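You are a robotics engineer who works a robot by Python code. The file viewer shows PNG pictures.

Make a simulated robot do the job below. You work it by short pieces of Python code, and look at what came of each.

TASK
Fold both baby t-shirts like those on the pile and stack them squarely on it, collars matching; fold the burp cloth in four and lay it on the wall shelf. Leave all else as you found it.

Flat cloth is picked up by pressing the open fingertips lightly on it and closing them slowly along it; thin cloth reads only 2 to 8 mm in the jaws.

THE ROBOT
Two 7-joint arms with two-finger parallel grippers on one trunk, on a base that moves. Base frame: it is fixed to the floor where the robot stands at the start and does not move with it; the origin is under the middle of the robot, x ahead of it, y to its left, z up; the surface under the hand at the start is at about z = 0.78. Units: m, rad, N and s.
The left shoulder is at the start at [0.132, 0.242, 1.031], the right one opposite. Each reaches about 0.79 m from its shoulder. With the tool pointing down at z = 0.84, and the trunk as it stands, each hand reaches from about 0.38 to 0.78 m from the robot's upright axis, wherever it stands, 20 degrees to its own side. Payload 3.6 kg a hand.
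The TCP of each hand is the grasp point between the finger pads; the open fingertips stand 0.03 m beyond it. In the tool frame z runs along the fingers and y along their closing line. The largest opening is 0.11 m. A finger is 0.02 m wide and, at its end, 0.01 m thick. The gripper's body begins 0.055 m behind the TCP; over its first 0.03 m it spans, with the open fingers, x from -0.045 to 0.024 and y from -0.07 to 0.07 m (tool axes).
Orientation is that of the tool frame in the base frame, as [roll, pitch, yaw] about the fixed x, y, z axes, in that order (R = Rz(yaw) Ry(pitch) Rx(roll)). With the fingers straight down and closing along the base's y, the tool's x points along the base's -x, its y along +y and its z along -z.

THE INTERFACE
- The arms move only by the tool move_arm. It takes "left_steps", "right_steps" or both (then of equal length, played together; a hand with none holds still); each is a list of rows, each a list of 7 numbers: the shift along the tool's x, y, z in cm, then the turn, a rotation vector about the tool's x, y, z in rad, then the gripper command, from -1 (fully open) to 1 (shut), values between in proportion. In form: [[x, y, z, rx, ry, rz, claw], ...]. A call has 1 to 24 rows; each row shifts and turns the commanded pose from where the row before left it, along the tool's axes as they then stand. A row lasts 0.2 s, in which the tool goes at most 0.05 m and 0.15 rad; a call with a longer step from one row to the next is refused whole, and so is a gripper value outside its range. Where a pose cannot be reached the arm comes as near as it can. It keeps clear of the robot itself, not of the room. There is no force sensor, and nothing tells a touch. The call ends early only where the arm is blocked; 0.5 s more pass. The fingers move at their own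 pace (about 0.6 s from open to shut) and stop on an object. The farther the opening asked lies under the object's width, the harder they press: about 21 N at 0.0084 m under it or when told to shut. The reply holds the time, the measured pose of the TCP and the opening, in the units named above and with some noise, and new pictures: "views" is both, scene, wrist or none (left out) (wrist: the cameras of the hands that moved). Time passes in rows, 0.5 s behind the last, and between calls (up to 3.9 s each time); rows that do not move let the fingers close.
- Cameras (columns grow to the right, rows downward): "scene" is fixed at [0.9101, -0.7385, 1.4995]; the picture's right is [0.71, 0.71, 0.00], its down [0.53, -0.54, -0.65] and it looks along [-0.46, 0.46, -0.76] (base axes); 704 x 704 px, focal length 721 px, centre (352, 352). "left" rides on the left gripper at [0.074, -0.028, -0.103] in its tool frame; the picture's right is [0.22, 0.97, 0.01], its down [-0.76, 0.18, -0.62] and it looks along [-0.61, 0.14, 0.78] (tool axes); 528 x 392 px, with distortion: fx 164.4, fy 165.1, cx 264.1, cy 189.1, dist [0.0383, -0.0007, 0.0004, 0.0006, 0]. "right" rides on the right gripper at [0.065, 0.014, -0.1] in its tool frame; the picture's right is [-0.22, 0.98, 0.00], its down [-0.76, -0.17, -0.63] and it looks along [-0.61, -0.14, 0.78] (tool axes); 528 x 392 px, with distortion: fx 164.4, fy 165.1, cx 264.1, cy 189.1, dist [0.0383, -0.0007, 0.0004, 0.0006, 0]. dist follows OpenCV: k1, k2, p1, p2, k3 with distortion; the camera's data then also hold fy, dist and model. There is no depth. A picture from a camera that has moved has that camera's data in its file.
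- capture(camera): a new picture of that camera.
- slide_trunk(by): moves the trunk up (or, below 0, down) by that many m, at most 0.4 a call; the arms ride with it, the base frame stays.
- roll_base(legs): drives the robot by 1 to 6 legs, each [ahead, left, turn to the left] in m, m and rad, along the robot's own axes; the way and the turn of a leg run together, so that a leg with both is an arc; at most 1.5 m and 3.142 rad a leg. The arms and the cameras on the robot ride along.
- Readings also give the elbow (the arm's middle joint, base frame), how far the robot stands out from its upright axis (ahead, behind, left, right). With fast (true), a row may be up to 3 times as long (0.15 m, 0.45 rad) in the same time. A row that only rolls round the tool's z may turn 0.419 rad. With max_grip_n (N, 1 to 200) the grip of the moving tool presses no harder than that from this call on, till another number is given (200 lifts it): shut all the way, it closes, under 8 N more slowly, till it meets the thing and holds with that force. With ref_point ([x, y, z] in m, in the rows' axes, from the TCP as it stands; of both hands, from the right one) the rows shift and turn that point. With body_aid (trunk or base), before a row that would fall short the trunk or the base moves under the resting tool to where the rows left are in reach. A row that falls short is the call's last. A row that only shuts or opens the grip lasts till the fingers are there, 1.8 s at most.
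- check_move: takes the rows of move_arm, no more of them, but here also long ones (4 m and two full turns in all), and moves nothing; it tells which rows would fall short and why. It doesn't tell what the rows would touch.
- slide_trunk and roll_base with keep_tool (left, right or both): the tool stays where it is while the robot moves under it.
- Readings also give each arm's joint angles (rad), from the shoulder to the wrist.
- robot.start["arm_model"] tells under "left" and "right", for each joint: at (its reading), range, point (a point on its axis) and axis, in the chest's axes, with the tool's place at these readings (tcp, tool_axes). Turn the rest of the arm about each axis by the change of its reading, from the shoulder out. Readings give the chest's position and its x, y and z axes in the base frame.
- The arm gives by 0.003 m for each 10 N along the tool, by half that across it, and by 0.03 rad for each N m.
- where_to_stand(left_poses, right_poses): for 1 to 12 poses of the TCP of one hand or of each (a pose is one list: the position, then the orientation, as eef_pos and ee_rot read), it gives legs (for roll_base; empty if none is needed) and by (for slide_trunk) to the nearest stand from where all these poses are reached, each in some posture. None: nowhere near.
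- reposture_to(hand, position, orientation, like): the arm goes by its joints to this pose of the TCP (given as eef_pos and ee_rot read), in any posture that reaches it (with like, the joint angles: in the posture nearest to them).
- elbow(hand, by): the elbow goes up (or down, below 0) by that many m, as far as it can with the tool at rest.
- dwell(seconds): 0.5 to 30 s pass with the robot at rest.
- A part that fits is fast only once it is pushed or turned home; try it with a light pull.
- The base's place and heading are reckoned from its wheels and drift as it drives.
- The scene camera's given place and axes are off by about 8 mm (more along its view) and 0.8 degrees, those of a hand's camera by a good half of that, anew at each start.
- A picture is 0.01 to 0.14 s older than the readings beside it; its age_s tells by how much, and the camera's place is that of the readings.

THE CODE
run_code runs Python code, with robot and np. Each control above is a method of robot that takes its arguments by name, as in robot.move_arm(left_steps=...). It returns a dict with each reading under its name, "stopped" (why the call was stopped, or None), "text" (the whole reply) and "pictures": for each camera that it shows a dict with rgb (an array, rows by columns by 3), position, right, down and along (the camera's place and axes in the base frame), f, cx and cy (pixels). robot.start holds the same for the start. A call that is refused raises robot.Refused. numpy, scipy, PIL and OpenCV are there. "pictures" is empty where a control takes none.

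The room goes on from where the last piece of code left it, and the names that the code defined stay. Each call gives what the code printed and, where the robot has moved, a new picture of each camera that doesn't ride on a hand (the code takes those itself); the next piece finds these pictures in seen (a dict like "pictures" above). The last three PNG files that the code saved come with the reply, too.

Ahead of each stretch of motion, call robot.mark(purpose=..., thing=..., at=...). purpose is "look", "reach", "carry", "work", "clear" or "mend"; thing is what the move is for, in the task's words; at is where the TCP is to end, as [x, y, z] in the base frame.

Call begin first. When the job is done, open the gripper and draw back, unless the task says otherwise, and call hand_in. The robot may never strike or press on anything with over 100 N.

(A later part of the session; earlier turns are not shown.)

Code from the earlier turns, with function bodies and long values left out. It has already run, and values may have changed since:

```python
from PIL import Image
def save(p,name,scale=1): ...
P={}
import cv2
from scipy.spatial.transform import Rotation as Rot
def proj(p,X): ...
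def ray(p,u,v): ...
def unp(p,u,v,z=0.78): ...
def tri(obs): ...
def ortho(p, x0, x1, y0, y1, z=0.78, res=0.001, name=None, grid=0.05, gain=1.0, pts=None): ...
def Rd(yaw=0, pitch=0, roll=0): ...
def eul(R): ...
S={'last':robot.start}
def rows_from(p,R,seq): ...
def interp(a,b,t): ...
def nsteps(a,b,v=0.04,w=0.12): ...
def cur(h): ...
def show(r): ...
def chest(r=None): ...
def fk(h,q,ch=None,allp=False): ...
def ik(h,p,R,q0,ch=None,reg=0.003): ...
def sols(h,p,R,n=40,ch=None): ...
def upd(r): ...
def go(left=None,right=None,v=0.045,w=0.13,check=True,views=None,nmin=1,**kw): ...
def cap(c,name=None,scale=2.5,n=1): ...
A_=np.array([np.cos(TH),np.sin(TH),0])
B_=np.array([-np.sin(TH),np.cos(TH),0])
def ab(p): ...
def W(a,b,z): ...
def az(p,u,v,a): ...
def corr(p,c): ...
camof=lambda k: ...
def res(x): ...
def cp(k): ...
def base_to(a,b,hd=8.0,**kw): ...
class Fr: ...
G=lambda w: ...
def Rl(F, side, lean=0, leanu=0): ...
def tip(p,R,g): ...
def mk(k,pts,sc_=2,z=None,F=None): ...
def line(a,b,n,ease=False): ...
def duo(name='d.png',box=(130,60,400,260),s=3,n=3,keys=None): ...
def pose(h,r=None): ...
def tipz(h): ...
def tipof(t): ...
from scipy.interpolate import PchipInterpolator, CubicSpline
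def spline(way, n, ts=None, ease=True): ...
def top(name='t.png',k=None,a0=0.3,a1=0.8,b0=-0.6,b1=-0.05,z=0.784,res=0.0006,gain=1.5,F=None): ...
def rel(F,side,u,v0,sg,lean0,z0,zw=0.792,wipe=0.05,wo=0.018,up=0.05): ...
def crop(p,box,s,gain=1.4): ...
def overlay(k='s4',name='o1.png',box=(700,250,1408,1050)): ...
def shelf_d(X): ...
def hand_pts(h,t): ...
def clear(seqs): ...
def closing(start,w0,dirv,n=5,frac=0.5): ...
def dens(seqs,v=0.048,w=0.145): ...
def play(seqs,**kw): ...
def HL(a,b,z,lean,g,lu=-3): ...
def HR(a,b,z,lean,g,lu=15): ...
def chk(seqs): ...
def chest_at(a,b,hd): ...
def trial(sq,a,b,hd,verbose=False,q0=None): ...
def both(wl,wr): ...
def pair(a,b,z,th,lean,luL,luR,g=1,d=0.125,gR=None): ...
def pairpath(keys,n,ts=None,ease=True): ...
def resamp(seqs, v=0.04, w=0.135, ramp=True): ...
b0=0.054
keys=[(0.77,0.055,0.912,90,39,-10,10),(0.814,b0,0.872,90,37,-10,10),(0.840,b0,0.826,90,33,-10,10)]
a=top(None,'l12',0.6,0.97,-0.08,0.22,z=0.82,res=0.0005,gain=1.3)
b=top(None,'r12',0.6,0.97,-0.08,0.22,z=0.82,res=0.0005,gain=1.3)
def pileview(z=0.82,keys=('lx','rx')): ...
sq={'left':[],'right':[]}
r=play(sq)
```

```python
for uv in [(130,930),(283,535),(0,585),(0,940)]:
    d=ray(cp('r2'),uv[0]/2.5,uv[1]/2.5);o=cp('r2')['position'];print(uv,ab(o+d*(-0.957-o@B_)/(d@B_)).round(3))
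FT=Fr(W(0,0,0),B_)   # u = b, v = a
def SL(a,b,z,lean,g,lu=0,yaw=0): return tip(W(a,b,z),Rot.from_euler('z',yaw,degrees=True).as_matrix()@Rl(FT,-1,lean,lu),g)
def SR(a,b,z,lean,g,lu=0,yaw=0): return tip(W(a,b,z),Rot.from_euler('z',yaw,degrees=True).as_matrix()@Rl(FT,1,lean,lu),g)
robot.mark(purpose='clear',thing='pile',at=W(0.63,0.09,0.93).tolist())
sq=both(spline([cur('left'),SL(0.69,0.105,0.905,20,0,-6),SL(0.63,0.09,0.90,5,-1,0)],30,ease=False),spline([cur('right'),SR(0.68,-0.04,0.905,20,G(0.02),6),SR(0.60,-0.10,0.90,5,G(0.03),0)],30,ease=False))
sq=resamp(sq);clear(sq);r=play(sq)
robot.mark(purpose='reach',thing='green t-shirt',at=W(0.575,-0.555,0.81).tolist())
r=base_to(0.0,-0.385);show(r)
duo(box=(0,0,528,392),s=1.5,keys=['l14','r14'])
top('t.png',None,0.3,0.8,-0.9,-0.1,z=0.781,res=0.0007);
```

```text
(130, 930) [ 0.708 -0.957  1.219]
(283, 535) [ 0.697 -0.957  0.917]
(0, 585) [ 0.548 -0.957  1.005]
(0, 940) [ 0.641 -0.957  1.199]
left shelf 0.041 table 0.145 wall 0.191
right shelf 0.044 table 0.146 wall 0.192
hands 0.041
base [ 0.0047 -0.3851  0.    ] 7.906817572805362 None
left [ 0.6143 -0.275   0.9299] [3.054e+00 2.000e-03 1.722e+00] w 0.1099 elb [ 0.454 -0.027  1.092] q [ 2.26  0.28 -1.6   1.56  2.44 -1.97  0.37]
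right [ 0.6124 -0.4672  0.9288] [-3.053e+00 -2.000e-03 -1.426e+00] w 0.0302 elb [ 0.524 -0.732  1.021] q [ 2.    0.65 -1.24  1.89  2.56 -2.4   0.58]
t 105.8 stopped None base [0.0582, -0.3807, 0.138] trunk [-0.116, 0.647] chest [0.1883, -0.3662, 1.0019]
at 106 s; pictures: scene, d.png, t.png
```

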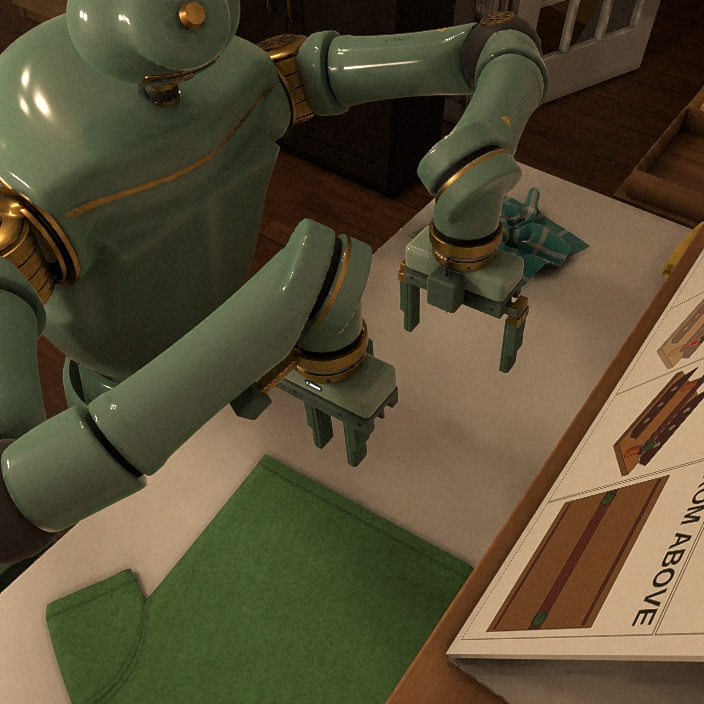

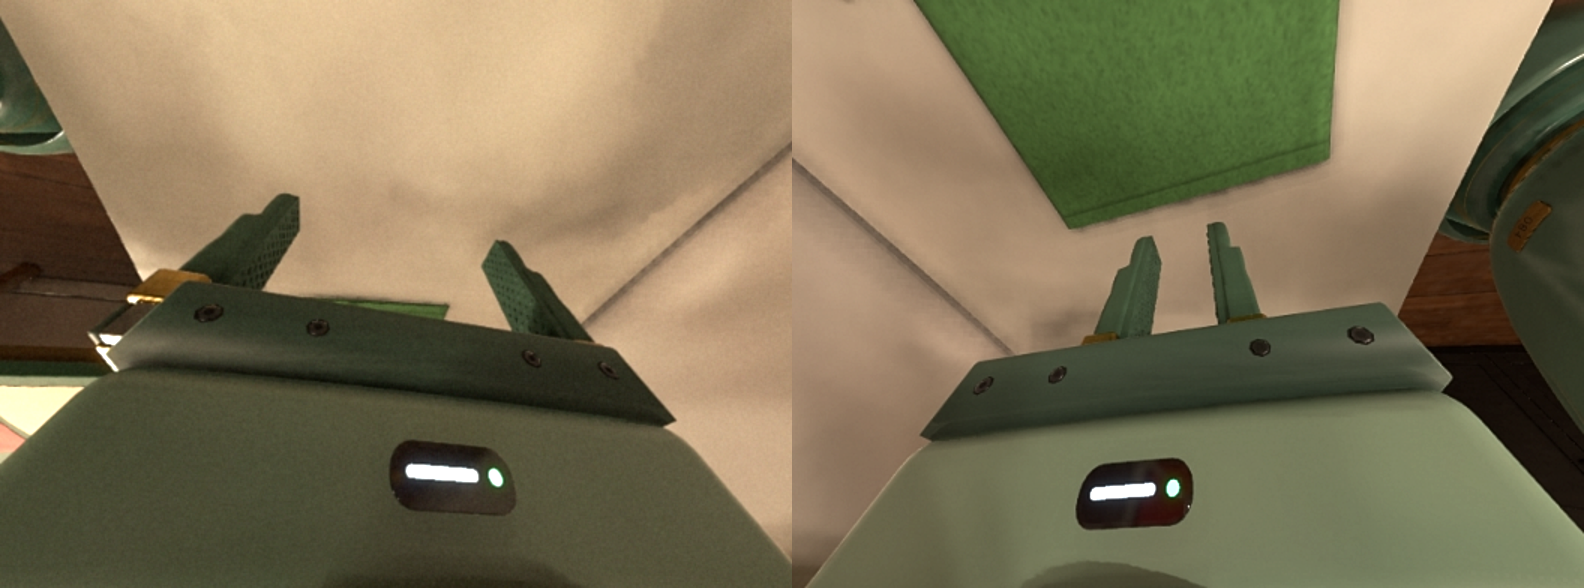

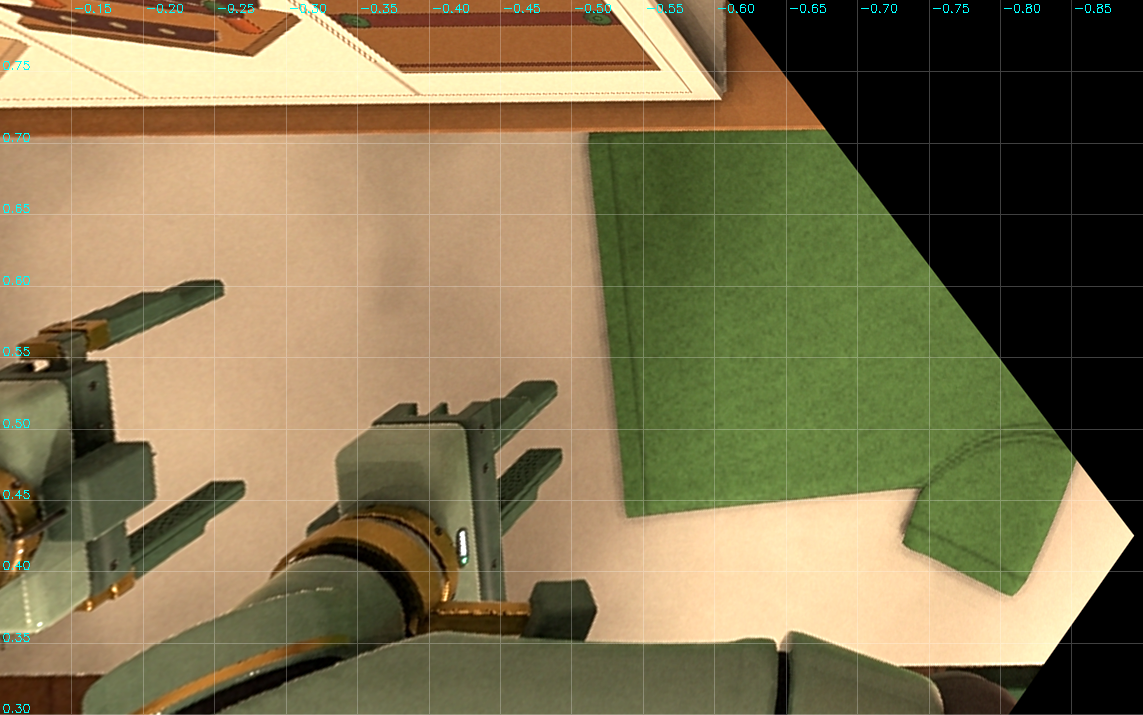

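```python
mk('r14',dict(hn=((1329-792),157),hf=((1068-792),228)),sc_=1.5,z=0.781)
hn=unp(cp('r14'),537/1.5,157/1.5,0.781);hf=unp(cp('r14'),276/1.5,228/1.5,0.781);hc=ab((hn+hf)/2);print(hc)
a0,b0=hc[0]+0.003,hc[1]-0.028
sR=resamp({'right':spline([cur('right'),SR(a0,b0,0.83,0,-1,0,5.5),SR(a0,b0,0.79,0,-1,0,5.5)],30,ease=False)})['right']+[SR(a0,b0,0.7785,0,-1,0,5.5)]
n1=len(sR)
drag=spline([sR[-1],SR(a0-0.005,b0+0.12,0.779,0,-1,2,2),SR(a0-0.006,-0.225,0.7795,0,-1,9,0)],14)
sL=line(cur('left'),cur('left'),n1)+spline([cur('left'),SL(0.56,-0.15,0.90,3,0,-4),SL(0.52,-0.05,0.89,0,G(0.032),-8)],14,[0,.35,1])
sq=both(sL,sR+drag);clear(sq);chk(sq)
```

```text
r14 hn [ 0.43   -0.5436  0.781 ]
r14 hf [ 0.6976 -0.5235  0.781 ]
[ 0.56378935 -0.53356064  0.781     ]
left shelf 0.127 table 0.192 wall 0.315
right shelf 0.136 table 0.081 wall 0.311
hands 0.091
every row is in reach
at 106 s; pictures: scene
```

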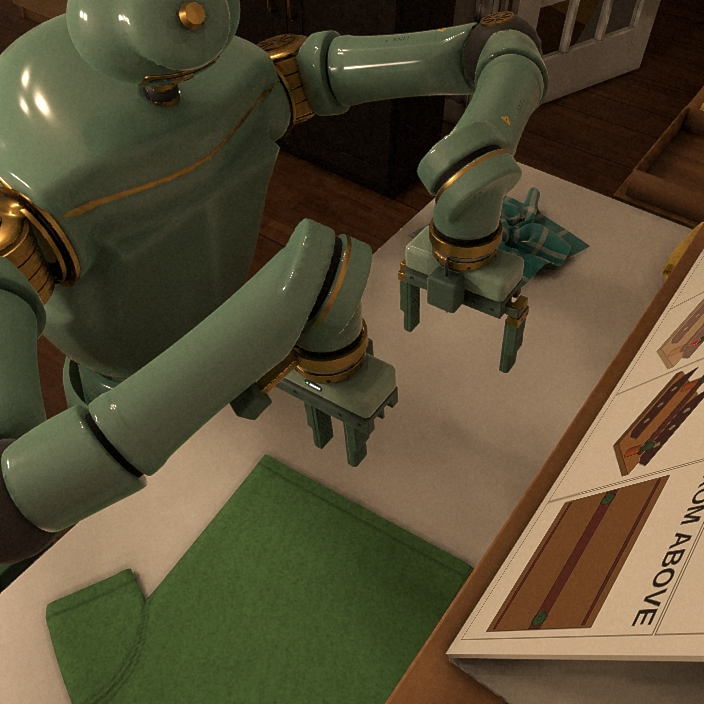

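```python
robot.mark(purpose='carry',thing='green t-shirt, slide it into the free space',at=drag[-1][0].tolist())
r=play(sq,press=('right',));print(ab(tipz('right')))
robot.mark(purpose='reach',thing='green t-shirt, near shoulder and hem',at=W(0.49,-0.52,0.87).tolist())
wr=[cur('right'),SR(a0-0.006,-0.227,0.80,0,-1,9),SR(0.545,-0.32,0.855,0,G(0.07),4),SR(0.49,-0.52,0.85,0,G(0.032),0)]
wl=[cur('left'),cur('left'),SL(0.51,-0.08,0.885,0,G(0.032),-5),SL(0.487,-0.205,0.85,0,G(0.032),0)]
sq=resamp(both(spline(wl,40,[0,.1,.45,1],ease=False),spline(wr,40,[0,.1,.45,1],ease=False)));clear(sq);r=play(sq);show(r)
def tops(kl,kr,a0,a1,b0,b1,b2,b3,z=0.782,res=0.0005):
    P[kl]=cap('left',n=3);P[kr]=cap('right',n=3)
    a=top(None,kl,a0,a1,b0,b1,z=z,res=res,gain=1.3);b=top(None,kr,a0,a1,b2,b3,z=z,res=res,gain=1.3)
    Image.fromarray(np.hstack([a,b])).save('t2.png');print(ab(tipz('left')).round(4),ab(tipz('right')).round(4))
tops('l15','r15',0.33,0.8,-0.4,-0.1,-0.65,-0.35);top('t.png',None,0.3,0.8,-0.7,-0.1,z=0.781,res=0.0007);
```

```text
[ 0.55976866 -0.22549029  0.78366434]
left shelf 0.17 table 0.156 wall 0.361
right shelf 0.142 table 0.099 wall 0.319
hands 0.132
left [ 0.5116 -0.1364  0.8812] [3.14  0.005 1.71 ] w 0.0316 elb [0.367 0.115 1.052] q [ 2.18  0.83 -1.6   2.11  2.44 -1.97  0.36]
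right [ 0.5573 -0.4469  0.8807] [-3.138e+00 -2.000e-03 -1.429e+00] w 0.0316 elb [ 0.529 -0.722  0.987] q [ 1.87  0.62 -1.23  2.05  2.54 -2.37  0.75]
t 113.5 stopped None base [0.0582, -0.3804, 0.138] trunk [-0.116, 0.647] chest [0.188, -0.3658, 1.0023]
[ 0.4877 -0.2064  0.8512] [ 0.4898 -0.5202  0.8507]
at 114 s; pictures: scene, t2.png, t.png
```

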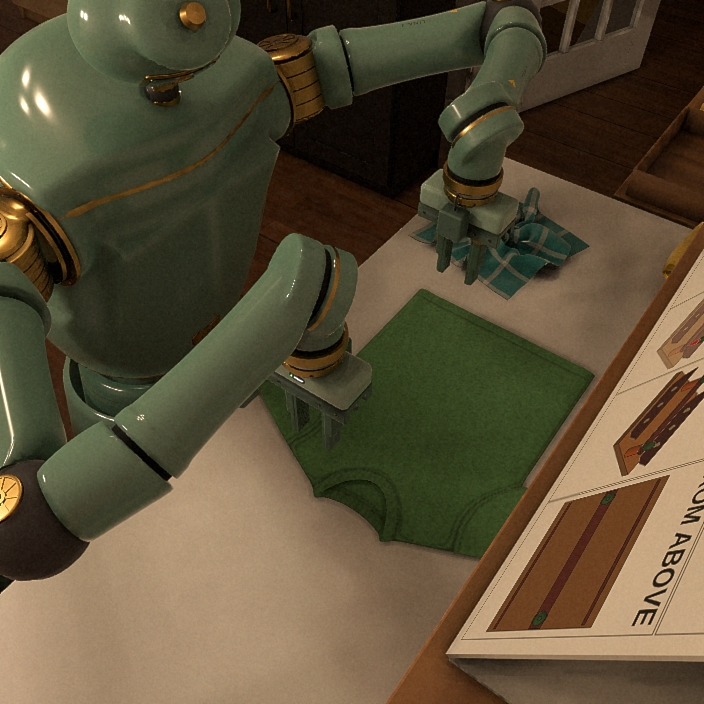

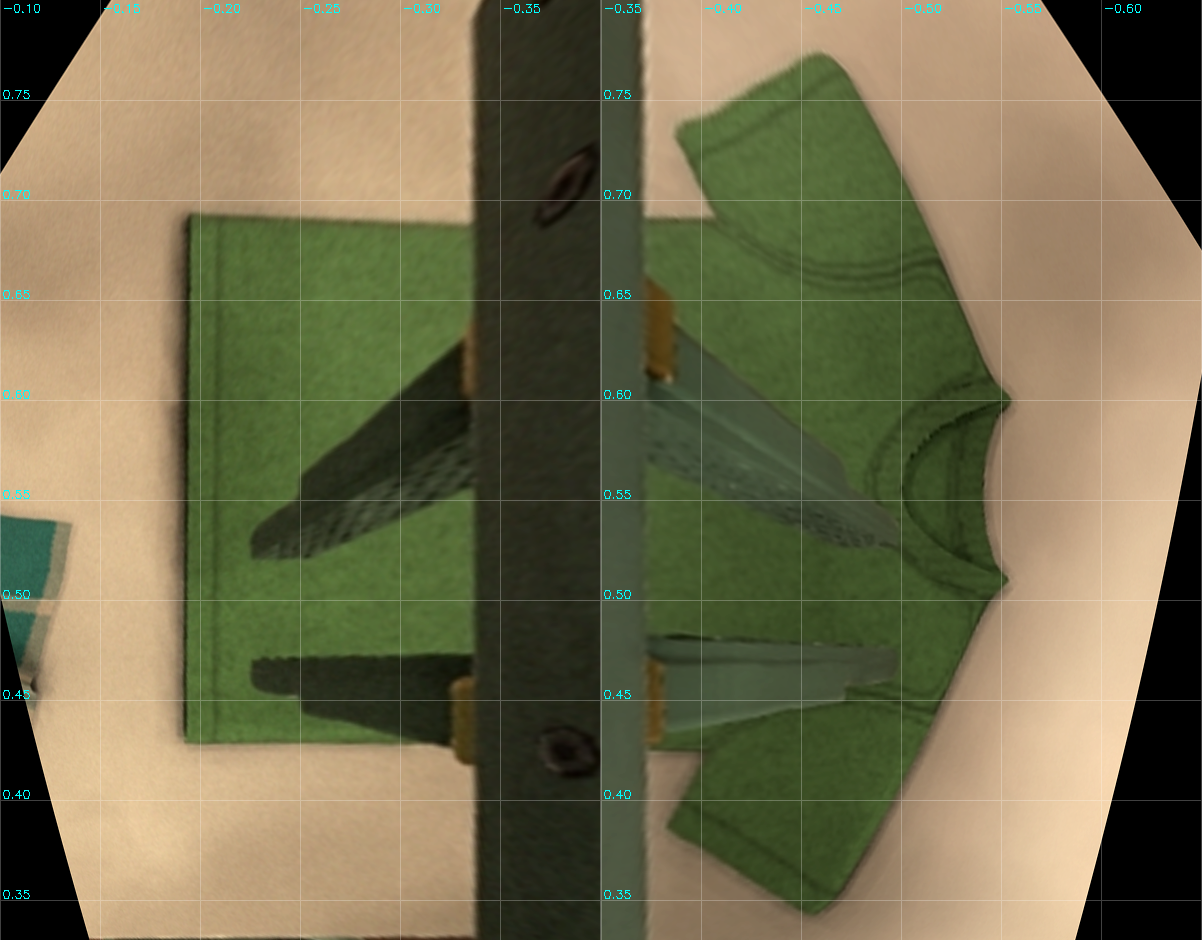

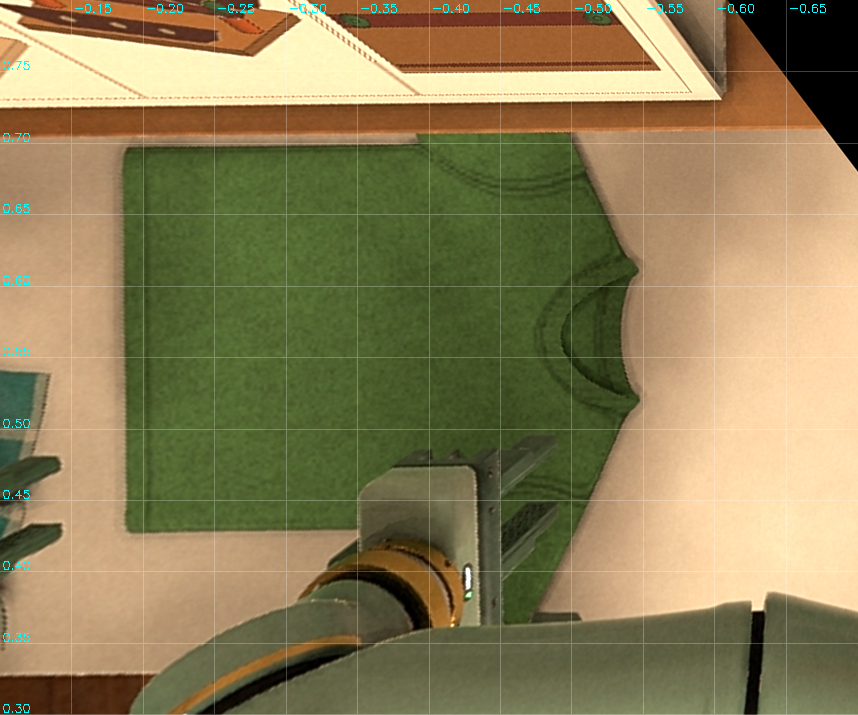

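```python
bl,br=-0.207,-0.519
def flip(a,z,lean,sh=0.0,lu=0,g=1): return SL(a+0.002,bl+sh,z,lean,g,-lu),SR(a-0.002,br+sh,z,lean,g,lu)
def kp(fn,keys,n=60,ts=None):
    K=np.array(keys,float)
    if ts is None:
        d=np.r_[0,np.cumsum(np.linalg.norm(np.diff(K[:,:2],axis=0),axis=1)+1e-3)];ts=d/d[-1]
    f=PchipInterpolator(ts,K);o=[fn(*f((i+1)/n)) for i in range(n)]
    return both([x[0] for x in o],[x[1] for x in o])
up=[(0.482,0.78,0,0,0),(0.495,0.88,0,0,3),(0.48,1.0,0,-0.005,10),(0.43,1.068,0,-0.012,16),(0.37,1.072,-3,-0.02,18)]
dn=[up[-1],(0.385,1.05,-3,-0.02,17),(0.46,0.995,-3,-0.02,12),(0.55,0.91,-5,-0.02,6),(0.62,0.838,-8,-0.02,2),(0.655,0.795,-10,-0.02,0)]
s1=kp(flip,up,10);s2=kp(flip,dn,10);sq=both(s1['left']+s2['left'],s1['right']+s2['right']);clear(sq);chk(sq)
print(trial(sq,0.0047,-0.385,7.9))
```

```text
left shelf 0.038 table 0.088 wall 0.201
right shelf 0.041 table 0.088 wall 0.205
hands 0.206
left hand would fall short: row 7, 8, 9, 10, 19, 20 (row 7: joint 5 at its end (1 is at the shoulder); short by 0.042 m and 0.052 rad; another posture of the arm reaches the last pose; with body_aid the robot looks for a place from which the rows are in reach)
right hand would fall short: row 7, 8, 9, 10, 19, 20 (row 7: joint 5 at its end (1 is at the shoulder); short by 0.031 m and 0.035 rad; another posture of the arm reaches the last pose; with body_aid the robot looks for a place from which the rows are in reach)
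[('l', np.float64(0.077), array([0.75, 0.56, 0.31, 2.57])), ('r', np.float64(0.074), array([0.74, 0.57, 0.31, 2.28]))]
at 114 s; pictures: scene
```

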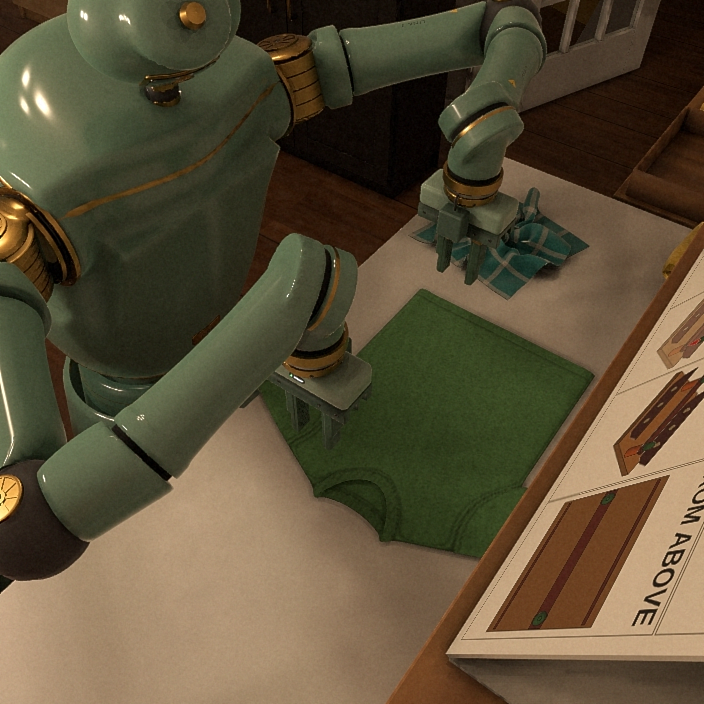

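```python
for ln,lu in [(20,10),(25,0),(30,0),(30,10),(35,10),(40,5)]:
    up=[(0.482,0.78,0,0,0),(0.50,0.88,ln*.35,0,lu*.3),(0.49,1.0,ln*.8,-0.005,lu*.7),(0.44,1.066,ln,-0.012,lu),(0.385,1.068,ln,-0.02,lu)]
    dn=[up[-1],(0.395,1.048,ln,-0.02,lu),(0.465,0.99,ln*.8,-0.02,lu*.7),(0.55,0.91,ln*.45,-0.02,lu*.3),(0.62,0.838,ln*.15,-0.02,0),(0.66,0.795,-3,-0.02,0)]
    s1=kp(flip,up,11);s2=kp(flip,dn,11);sq=both(s1['left']+s2['left'],s1['right']+s2['right']);print(ln,lu);chk(sq)
```

```text
20 10
left hand would fall short: row 11 (row 11: joint 1, 5 at its end (1 is at the shoulder); short by 0.018 m and 0.0 rad; another posture of the arm reaches the last pose; with body_aid the robot looks for a place from which the rows are in reach)
right hand would fall short: row 11 (row 11: joint 1, 5 at its end (1 is at the shoulder); short by 0.013 m and 0.0 rad; another posture of the arm reaches the last pose; with body_aid the robot looks for a place from which the rows are in reach)
25 0
left hand would fall short: row 11 (row 11: joint 1, 5 at its end (1 is at the shoulder); short by 0.019 m and 0.0 rad; another posture of the arm reaches the last pose; with body_aid the robot looks for a place from which the rows are in reach)
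right hand would fall short: row 11 (row 11: joint 1, 5 at its end (1 is at the shoulder); short by 0.017 m and 0.0 rad; another posture of the arm reaches the last pose; with body_aid the robot looks for a place from which the rows are in reach)
30 0
every row is in reach
30 10
every row is in reach
35 10
every row is in reach
40 5
every row is in reach
at 114 s; pictures: scene
```

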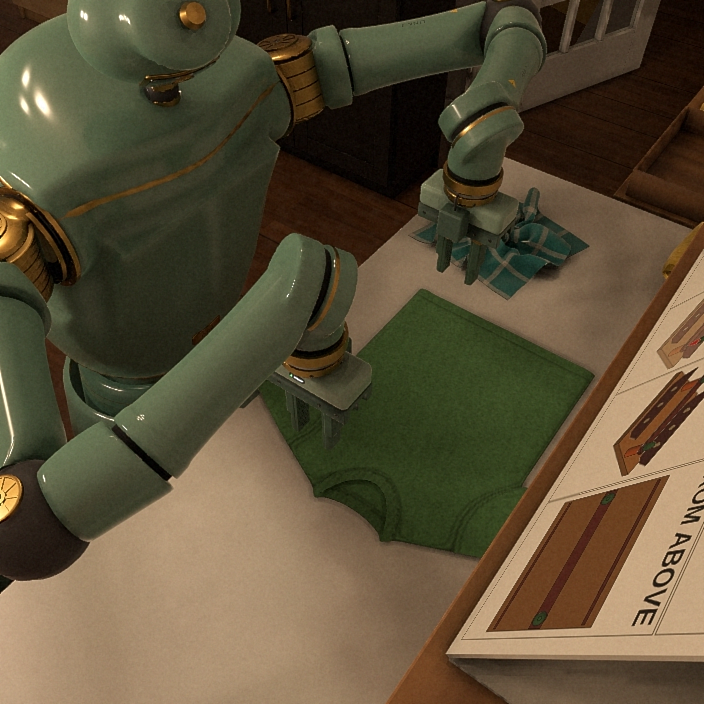

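```python
ln,lu=32,0
up=[(0.482,0.78,0,0,0),(0.50,0.88,ln*.35,0,0),(0.49,1.0,ln*.8,0,0),(0.44,1.066,ln,0,0),(0.385,1.068,ln,0,0)]
s1=kp(flip,up,8);q=np.array(S['last']['right_joint angles'])
for t in s1['right']:
    q,e=ik('right',t[0],t[1],q);print(q.round(2),round(e,3),ab(fk('right',q,allp=True)[2][3]).round(2))
ims=[]
for k in ['l3','l10','l14','r0']:
    im=np.clip(P[k]['rgb']*1.5,0,255).astype(np.uint8);im=cv2.resize(im,None,fx=1.5,fy=1.5,interpolation=cv2.INTER_CUBIC)
    for z,c in [(0.77,(255,0,0)),(0.9,(255,255,0)),(1.0,(0,255,0)),(1.1,(0,0,255))]:
        for a in (0.05,0.15,0.25):
            q_=proj(cp(k),W(a,-0.92,z))
            if q_[2]>0:cv2.circle(im,(int(q_[0]*1.5),int(q_[1]*1.5)),4,c,2)
    ims.append(im)
Image.fromarray(np.vstack([np.hstack(ims[:2]),np.hstack(ims[2:])])).save('c.png')
```

```text
[ 1.77  0.63 -1.21  2.13  2.38 -2.35  0.76] 0.0 [ 0.42 -0.79  0.96]
[ 1.9   0.63 -1.21  2.15  2.44 -2.37  0.8 ] 0.0 [ 0.42 -0.79  0.99]
[ 2.03  0.63 -1.2   2.17  2.51 -2.39  0.84] 0.0 [ 0.42 -0.79  1.03]
[ 2.17  0.63 -1.19  2.18  2.57 -2.4   0.88] 0.0 [ 0.41 -0.79  1.07]
[ 2.3   0.62 -1.18  2.17  2.63 -2.42  0.9 ] 0.0 [ 0.4  -0.79  1.1 ]
[ 2.46  0.62 -1.18  2.17  2.73 -2.43  0.94] 0.0 [ 0.38 -0.79  1.14]
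[ 2.59  0.63 -1.18  2.21  2.83 -2.4   0.99] 0.0 [ 0.36 -0.79  1.17]
[ 2.87  0.67 -1.33  2.28  2.84 -2.13  0.85] 0.0 [ 0.3  -0.8   1.21]
at 114 s; pictures: c.png
```

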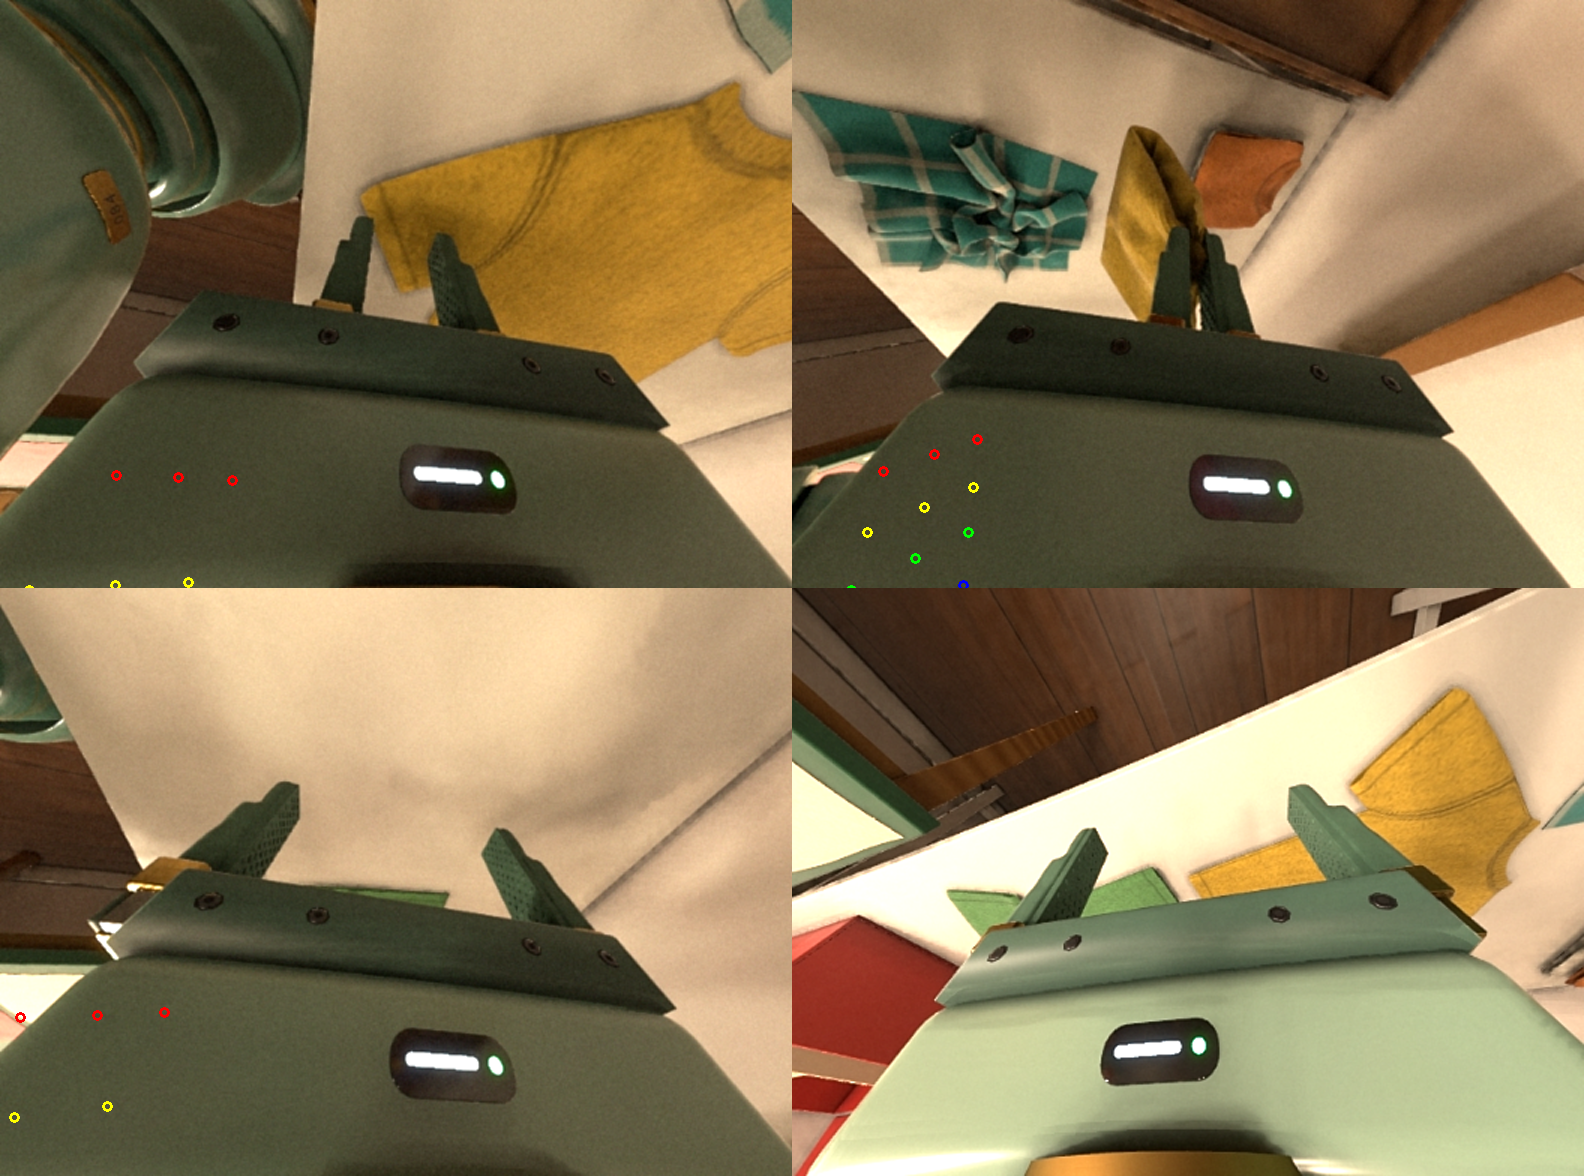

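```python
gL=SL(0.485,bl,0.7785,0,G(0.036));gR=SR(0.479,br,0.7785,0,G(0.032))
robot.mark(purpose='reach',thing='green t-shirt, near shoulder and hem',at=gL[0].tolist())
sq=both(line(cur('left'),gL,5,True)+closing(gL,0.036,A_,n=6,frac=0.0),line(cur('right'),gR,5,True)+closing(gR,0.032,A_,n=6,frac=0.0))
r=play(sq,press=('left','right'));print(ab(tipz('left')),ab(tipz('right')),r['left_grip_width'],r['right_grip_width'])
robot.mark(purpose='work',thing='green t-shirt, turn it face down with one side folded',at=flip(0.385,1.068,32)[0][0].tolist())
if min(r['left_grip_width'],r['right_grip_width'])>0.0015:
    sq=resamp(kp(flip,[(0.482,0.7785,0,0,0),(0.49,0.83,5,0,0),(0.50,0.88,11,0,0)]),v=0.03);r=play(sq);show(r)
duo(box=(64,20,464,300),s=2)
```

```text
[ 0.48439886 -0.2067451   0.78110053] [ 0.4786527  -0.51904149  0.78230028] 0.0073 0.0073
left [ 0.5197 -0.1364  0.9098] [ 2.951e+00 -2.000e-03  1.705e+00] w 0.0035 elb [0.359 0.118 1.066] q [ 2.25  0.84 -1.56  2.19  2.34 -1.96  0.42]
right [ 0.5601 -0.4454  0.9098] [-2.953  0.    -1.435] w 0.0038 elb [ 0.528 -0.725  1.006] q [ 1.94  0.63 -1.21  2.15  2.47 -2.38  0.82]
t 123.5 stopped None base [0.0582, -0.3804, 0.138] trunk [-0.116, 0.647] chest [0.1882, -0.3657, 1.0021]
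at 124 s; pictures: scene, d.png
```

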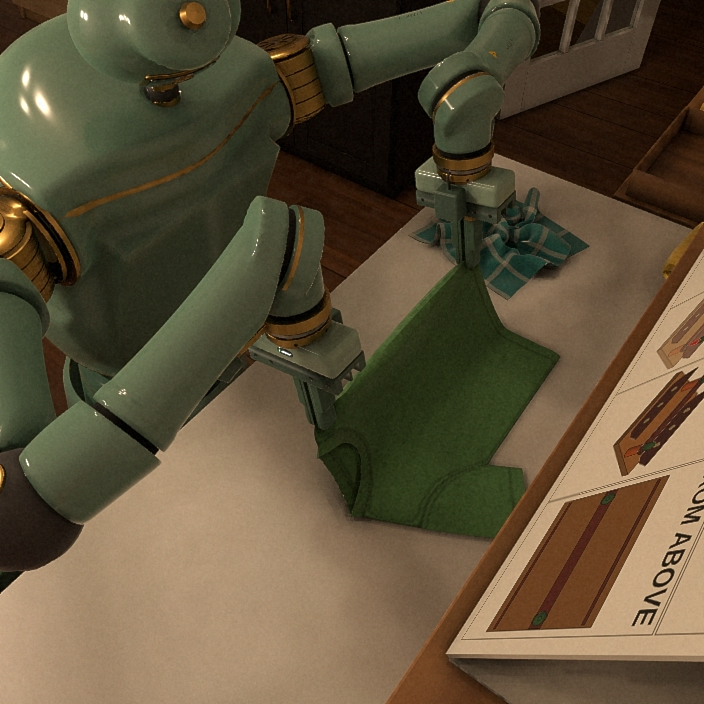

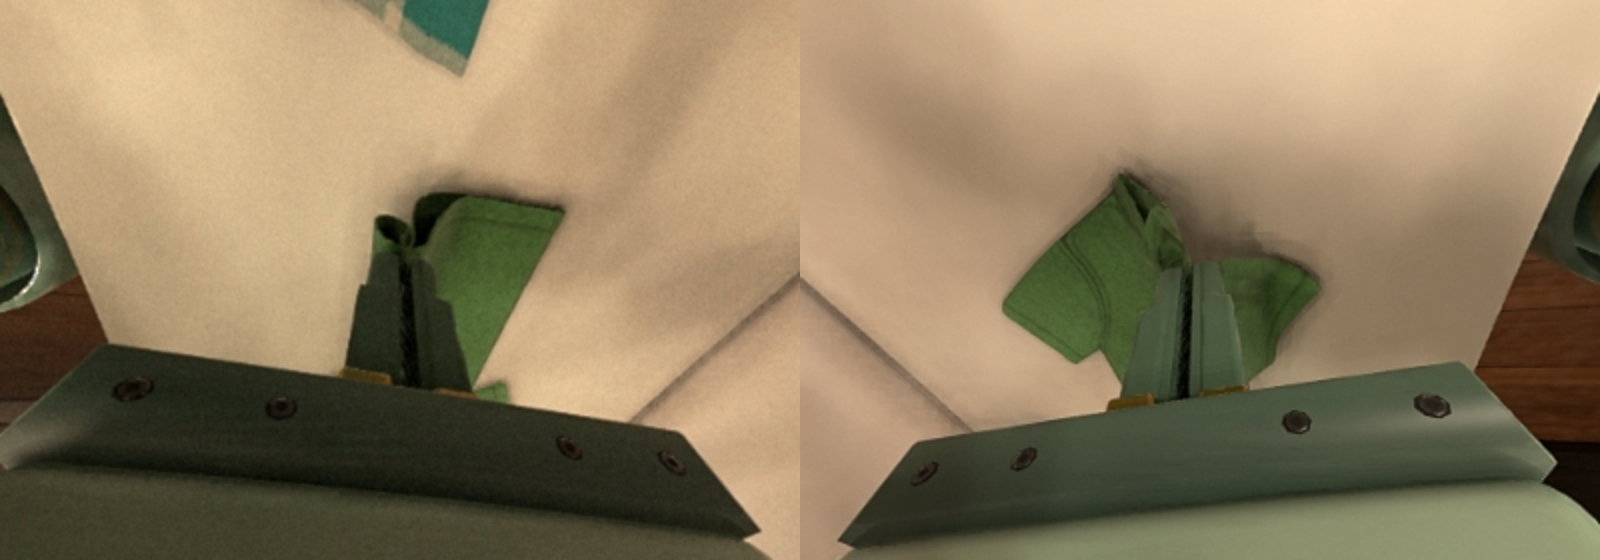

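```python
sq=resamp(kp(flip,[(0.50,0.88,11,0,0),(0.49,1.0,26,0,0),(0.445,1.066,32,0,0),(0.385,1.07,32,0,0)]),v=0.028);clear(sq);r=play(sq);show(r)
duo(box=(64,0,464,300),s=2)
P['sx']=cap('scene',n=3);Image.fromarray(crop(P['sx'],(130,100,530,560),2.4,1.7)).save('c.png')
```

```text
left shelf 0.213 table 0.182 wall 0.399
right shelf 0.217 table 0.182 wall 0.403
hands 0.206
left [ 0.3976 -0.1531  1.0945] [2.585 0.004 1.714] w 0.0035 elb [0.254 0.11  1.187] q [ 2.96  0.87 -1.43  2.33  2.86 -2.12  0.68]
right [ 0.4352 -0.4643  1.0945] [-2.583e+00  1.000e-03 -1.428e+00] w 0.0035 elb [ 0.415 -0.753  1.207] q [ 2.85  0.67 -1.3   2.28  2.86 -2.16  0.87]
t 126.6 stopped None base [0.0583, -0.3804, 0.138] trunk [-0.116, 0.647] chest [0.1882, -0.3657, 1.0018]
at 127 s; pictures: scene, d.png, c.png
```

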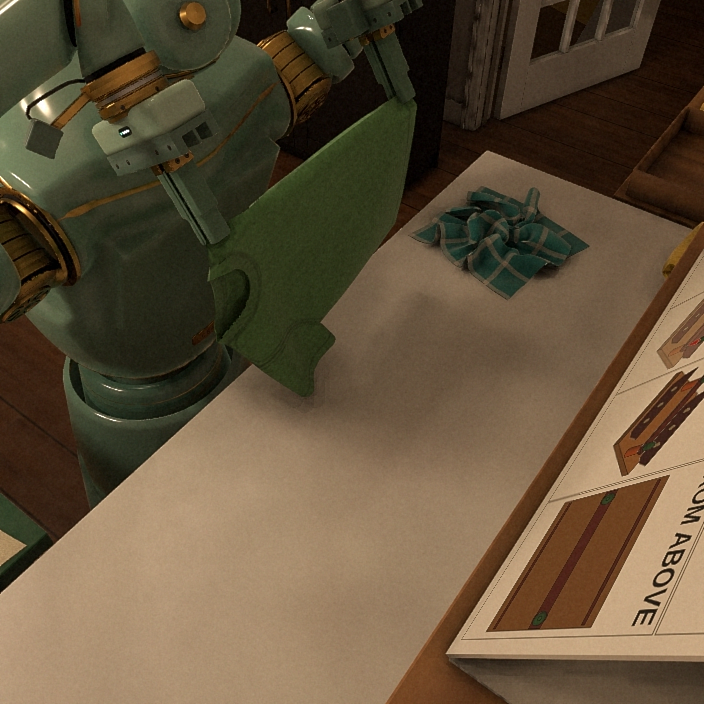

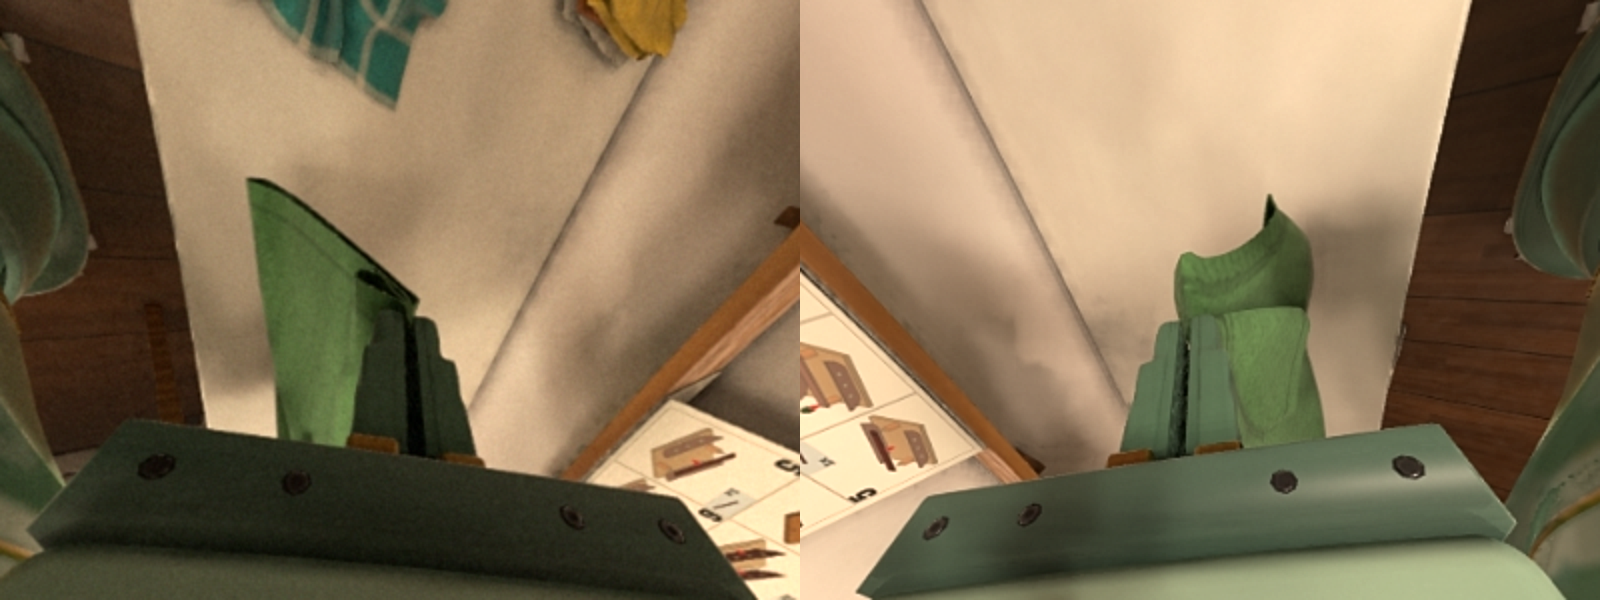

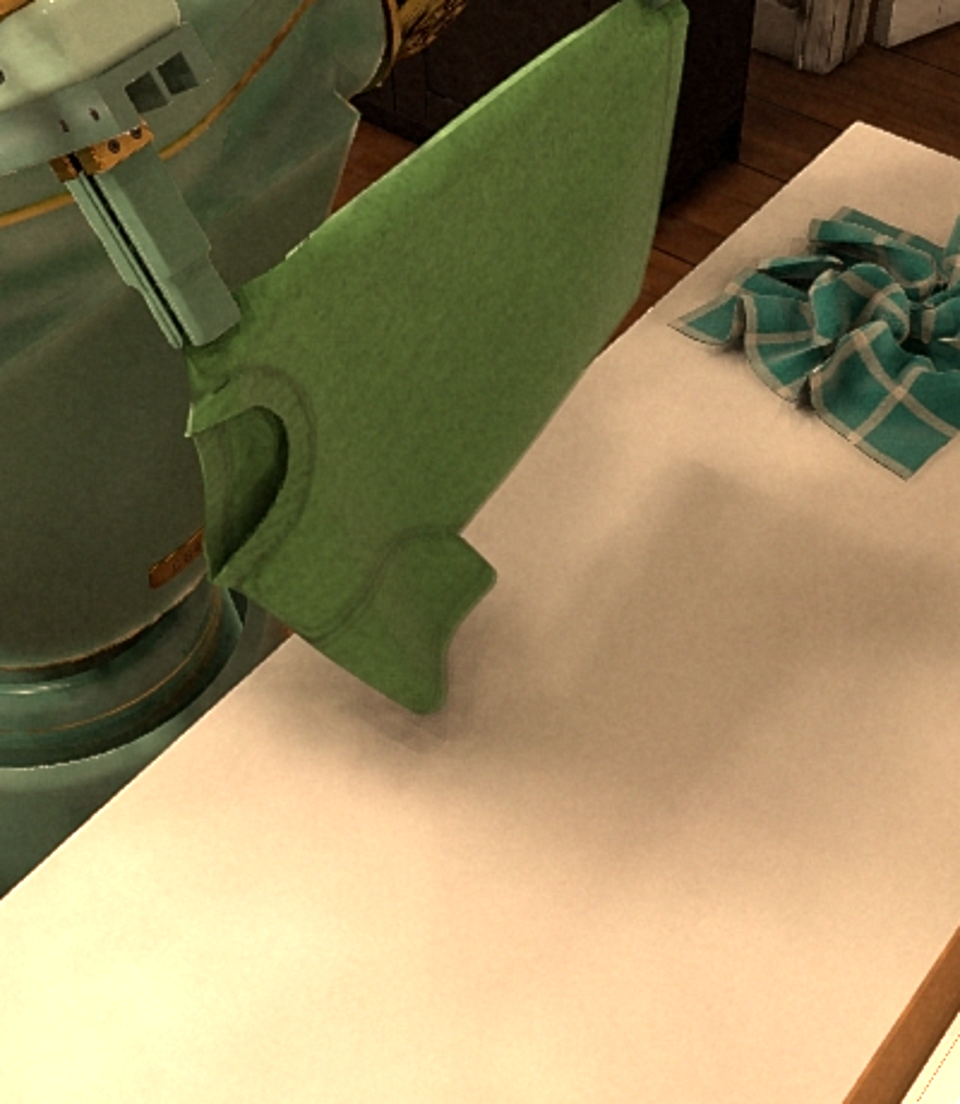

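```python
for z in (0.78,0.79,0.80,0.81,0.82):print(ab(unp(cp('sx'),307,397,z)).round(3),ab(unp(cp('sx'),130+497/2.4,100+575/2.4,z+0.04)).round(3))
P['l16']=cap('left',n=3);P['r16']=cap('right',n=3)
Image.fromarray(np.hstack([crop(P['l16'],(160,70,300,260),5),crop(P['r16'],(220,70,360,260),5)])).save('c.png')
```

```text
[ 0.423 -0.442  0.78 ] [ 0.416 -0.37   0.82 ]
[ 0.428 -0.448  0.79 ] [ 0.421 -0.378  0.83 ]
[ 0.433 -0.454  0.8  ] [ 0.427 -0.385  0.84 ]
[ 0.439 -0.46   0.81 ] [ 0.433 -0.392  0.85 ]
[ 0.444 -0.465  0.82 ] [ 0.438 -0.399  0.86 ]
at 128 s; pictures: c.png
```

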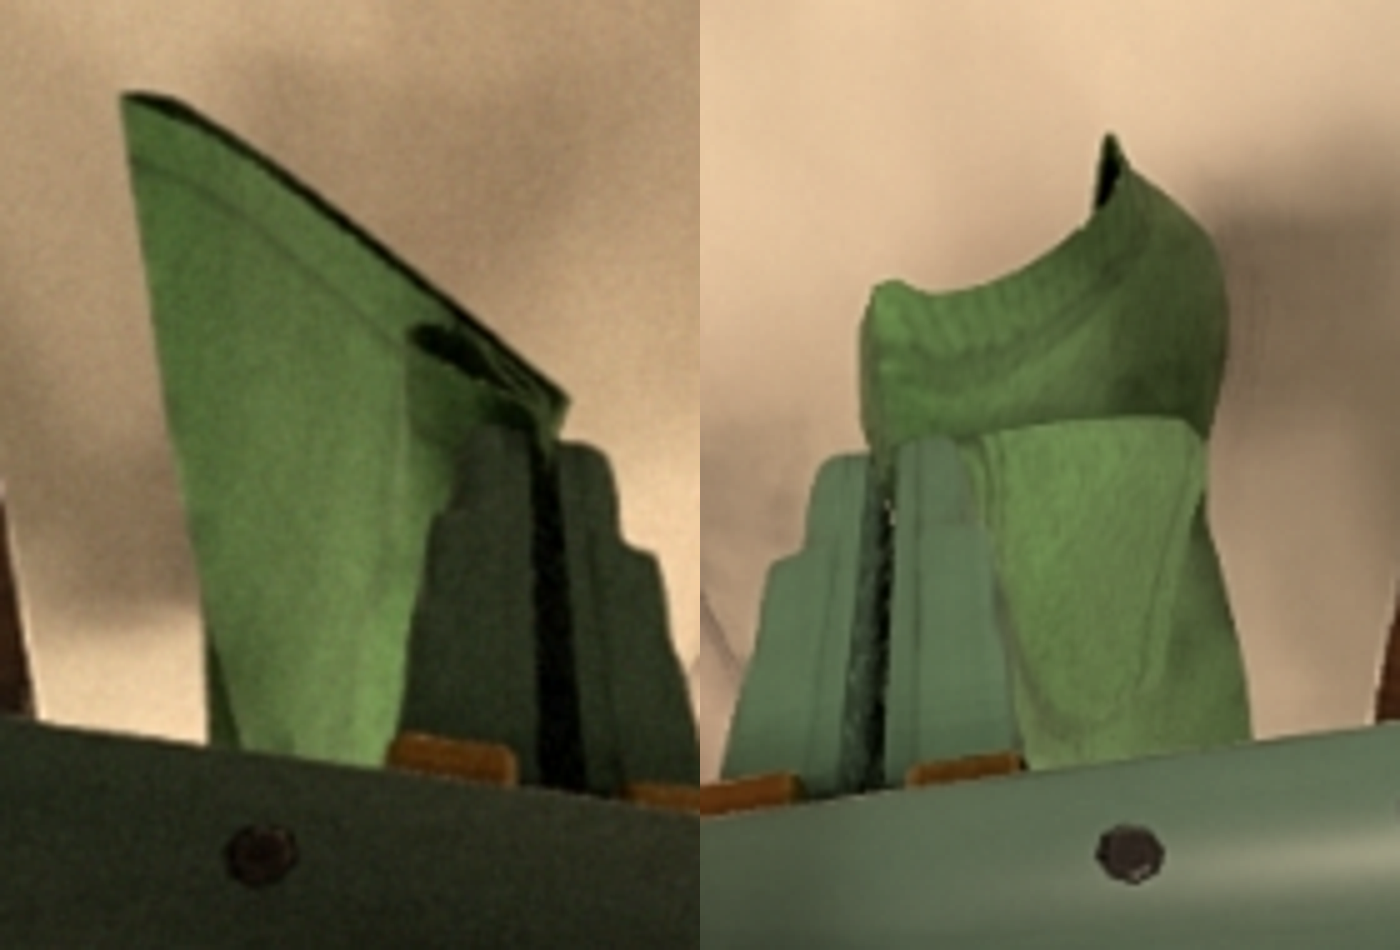

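```python
a=top(None,'l14',-0.5,0.5,-1.1,-0.2,z=0.77,res=0.0015,gain=1.3);b=top(None,'sx',-1.0,0.5,-1.1,-0.2,z=0.0,res=0.00225,gain=2.2)
Image.fromarray(np.hstack([a[:666],b[:666]])).save('t.png')
```

```text
at 128 s; pictures: t.png
```

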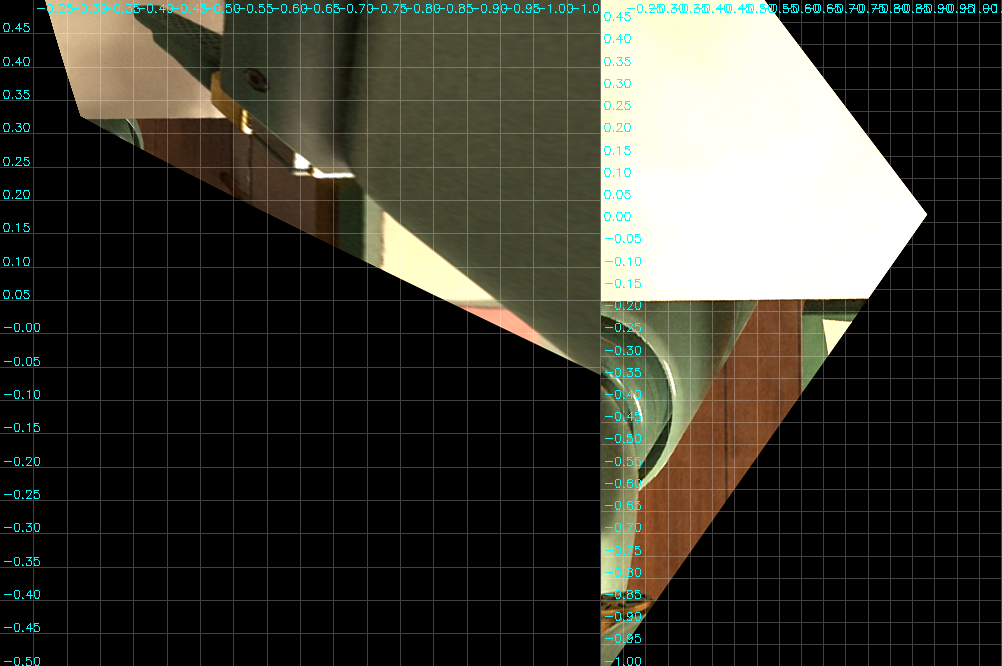

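```python
robot.mark(purpose='work',thing='green t-shirt, draw it over the table edge to lay it face down',at=flip(0.27,1.005,30)[0][0].tolist())
r=base_to(-0.115,-0.385,hd=7.9)
def shift(h,d,R=None):
    p,Q,g=cur(h);return (p+np.array(d),Q,g)
P['sx']=cap('scene',n=2);Image.fromarray(crop(P['sx'],(30,50,430,510),2,1.7)).save('c.png')
print(ab(tipz('left')),ab(tipz('right')))
```

```text
base [-0.1161 -0.3901  0.    ] 7.964113352318444 None
[ 0.26632454 -0.20844179  1.07002375] [ 0.2607847  -0.52155839  1.0701238 ]
at 130 s; pictures: scene, c.png
```

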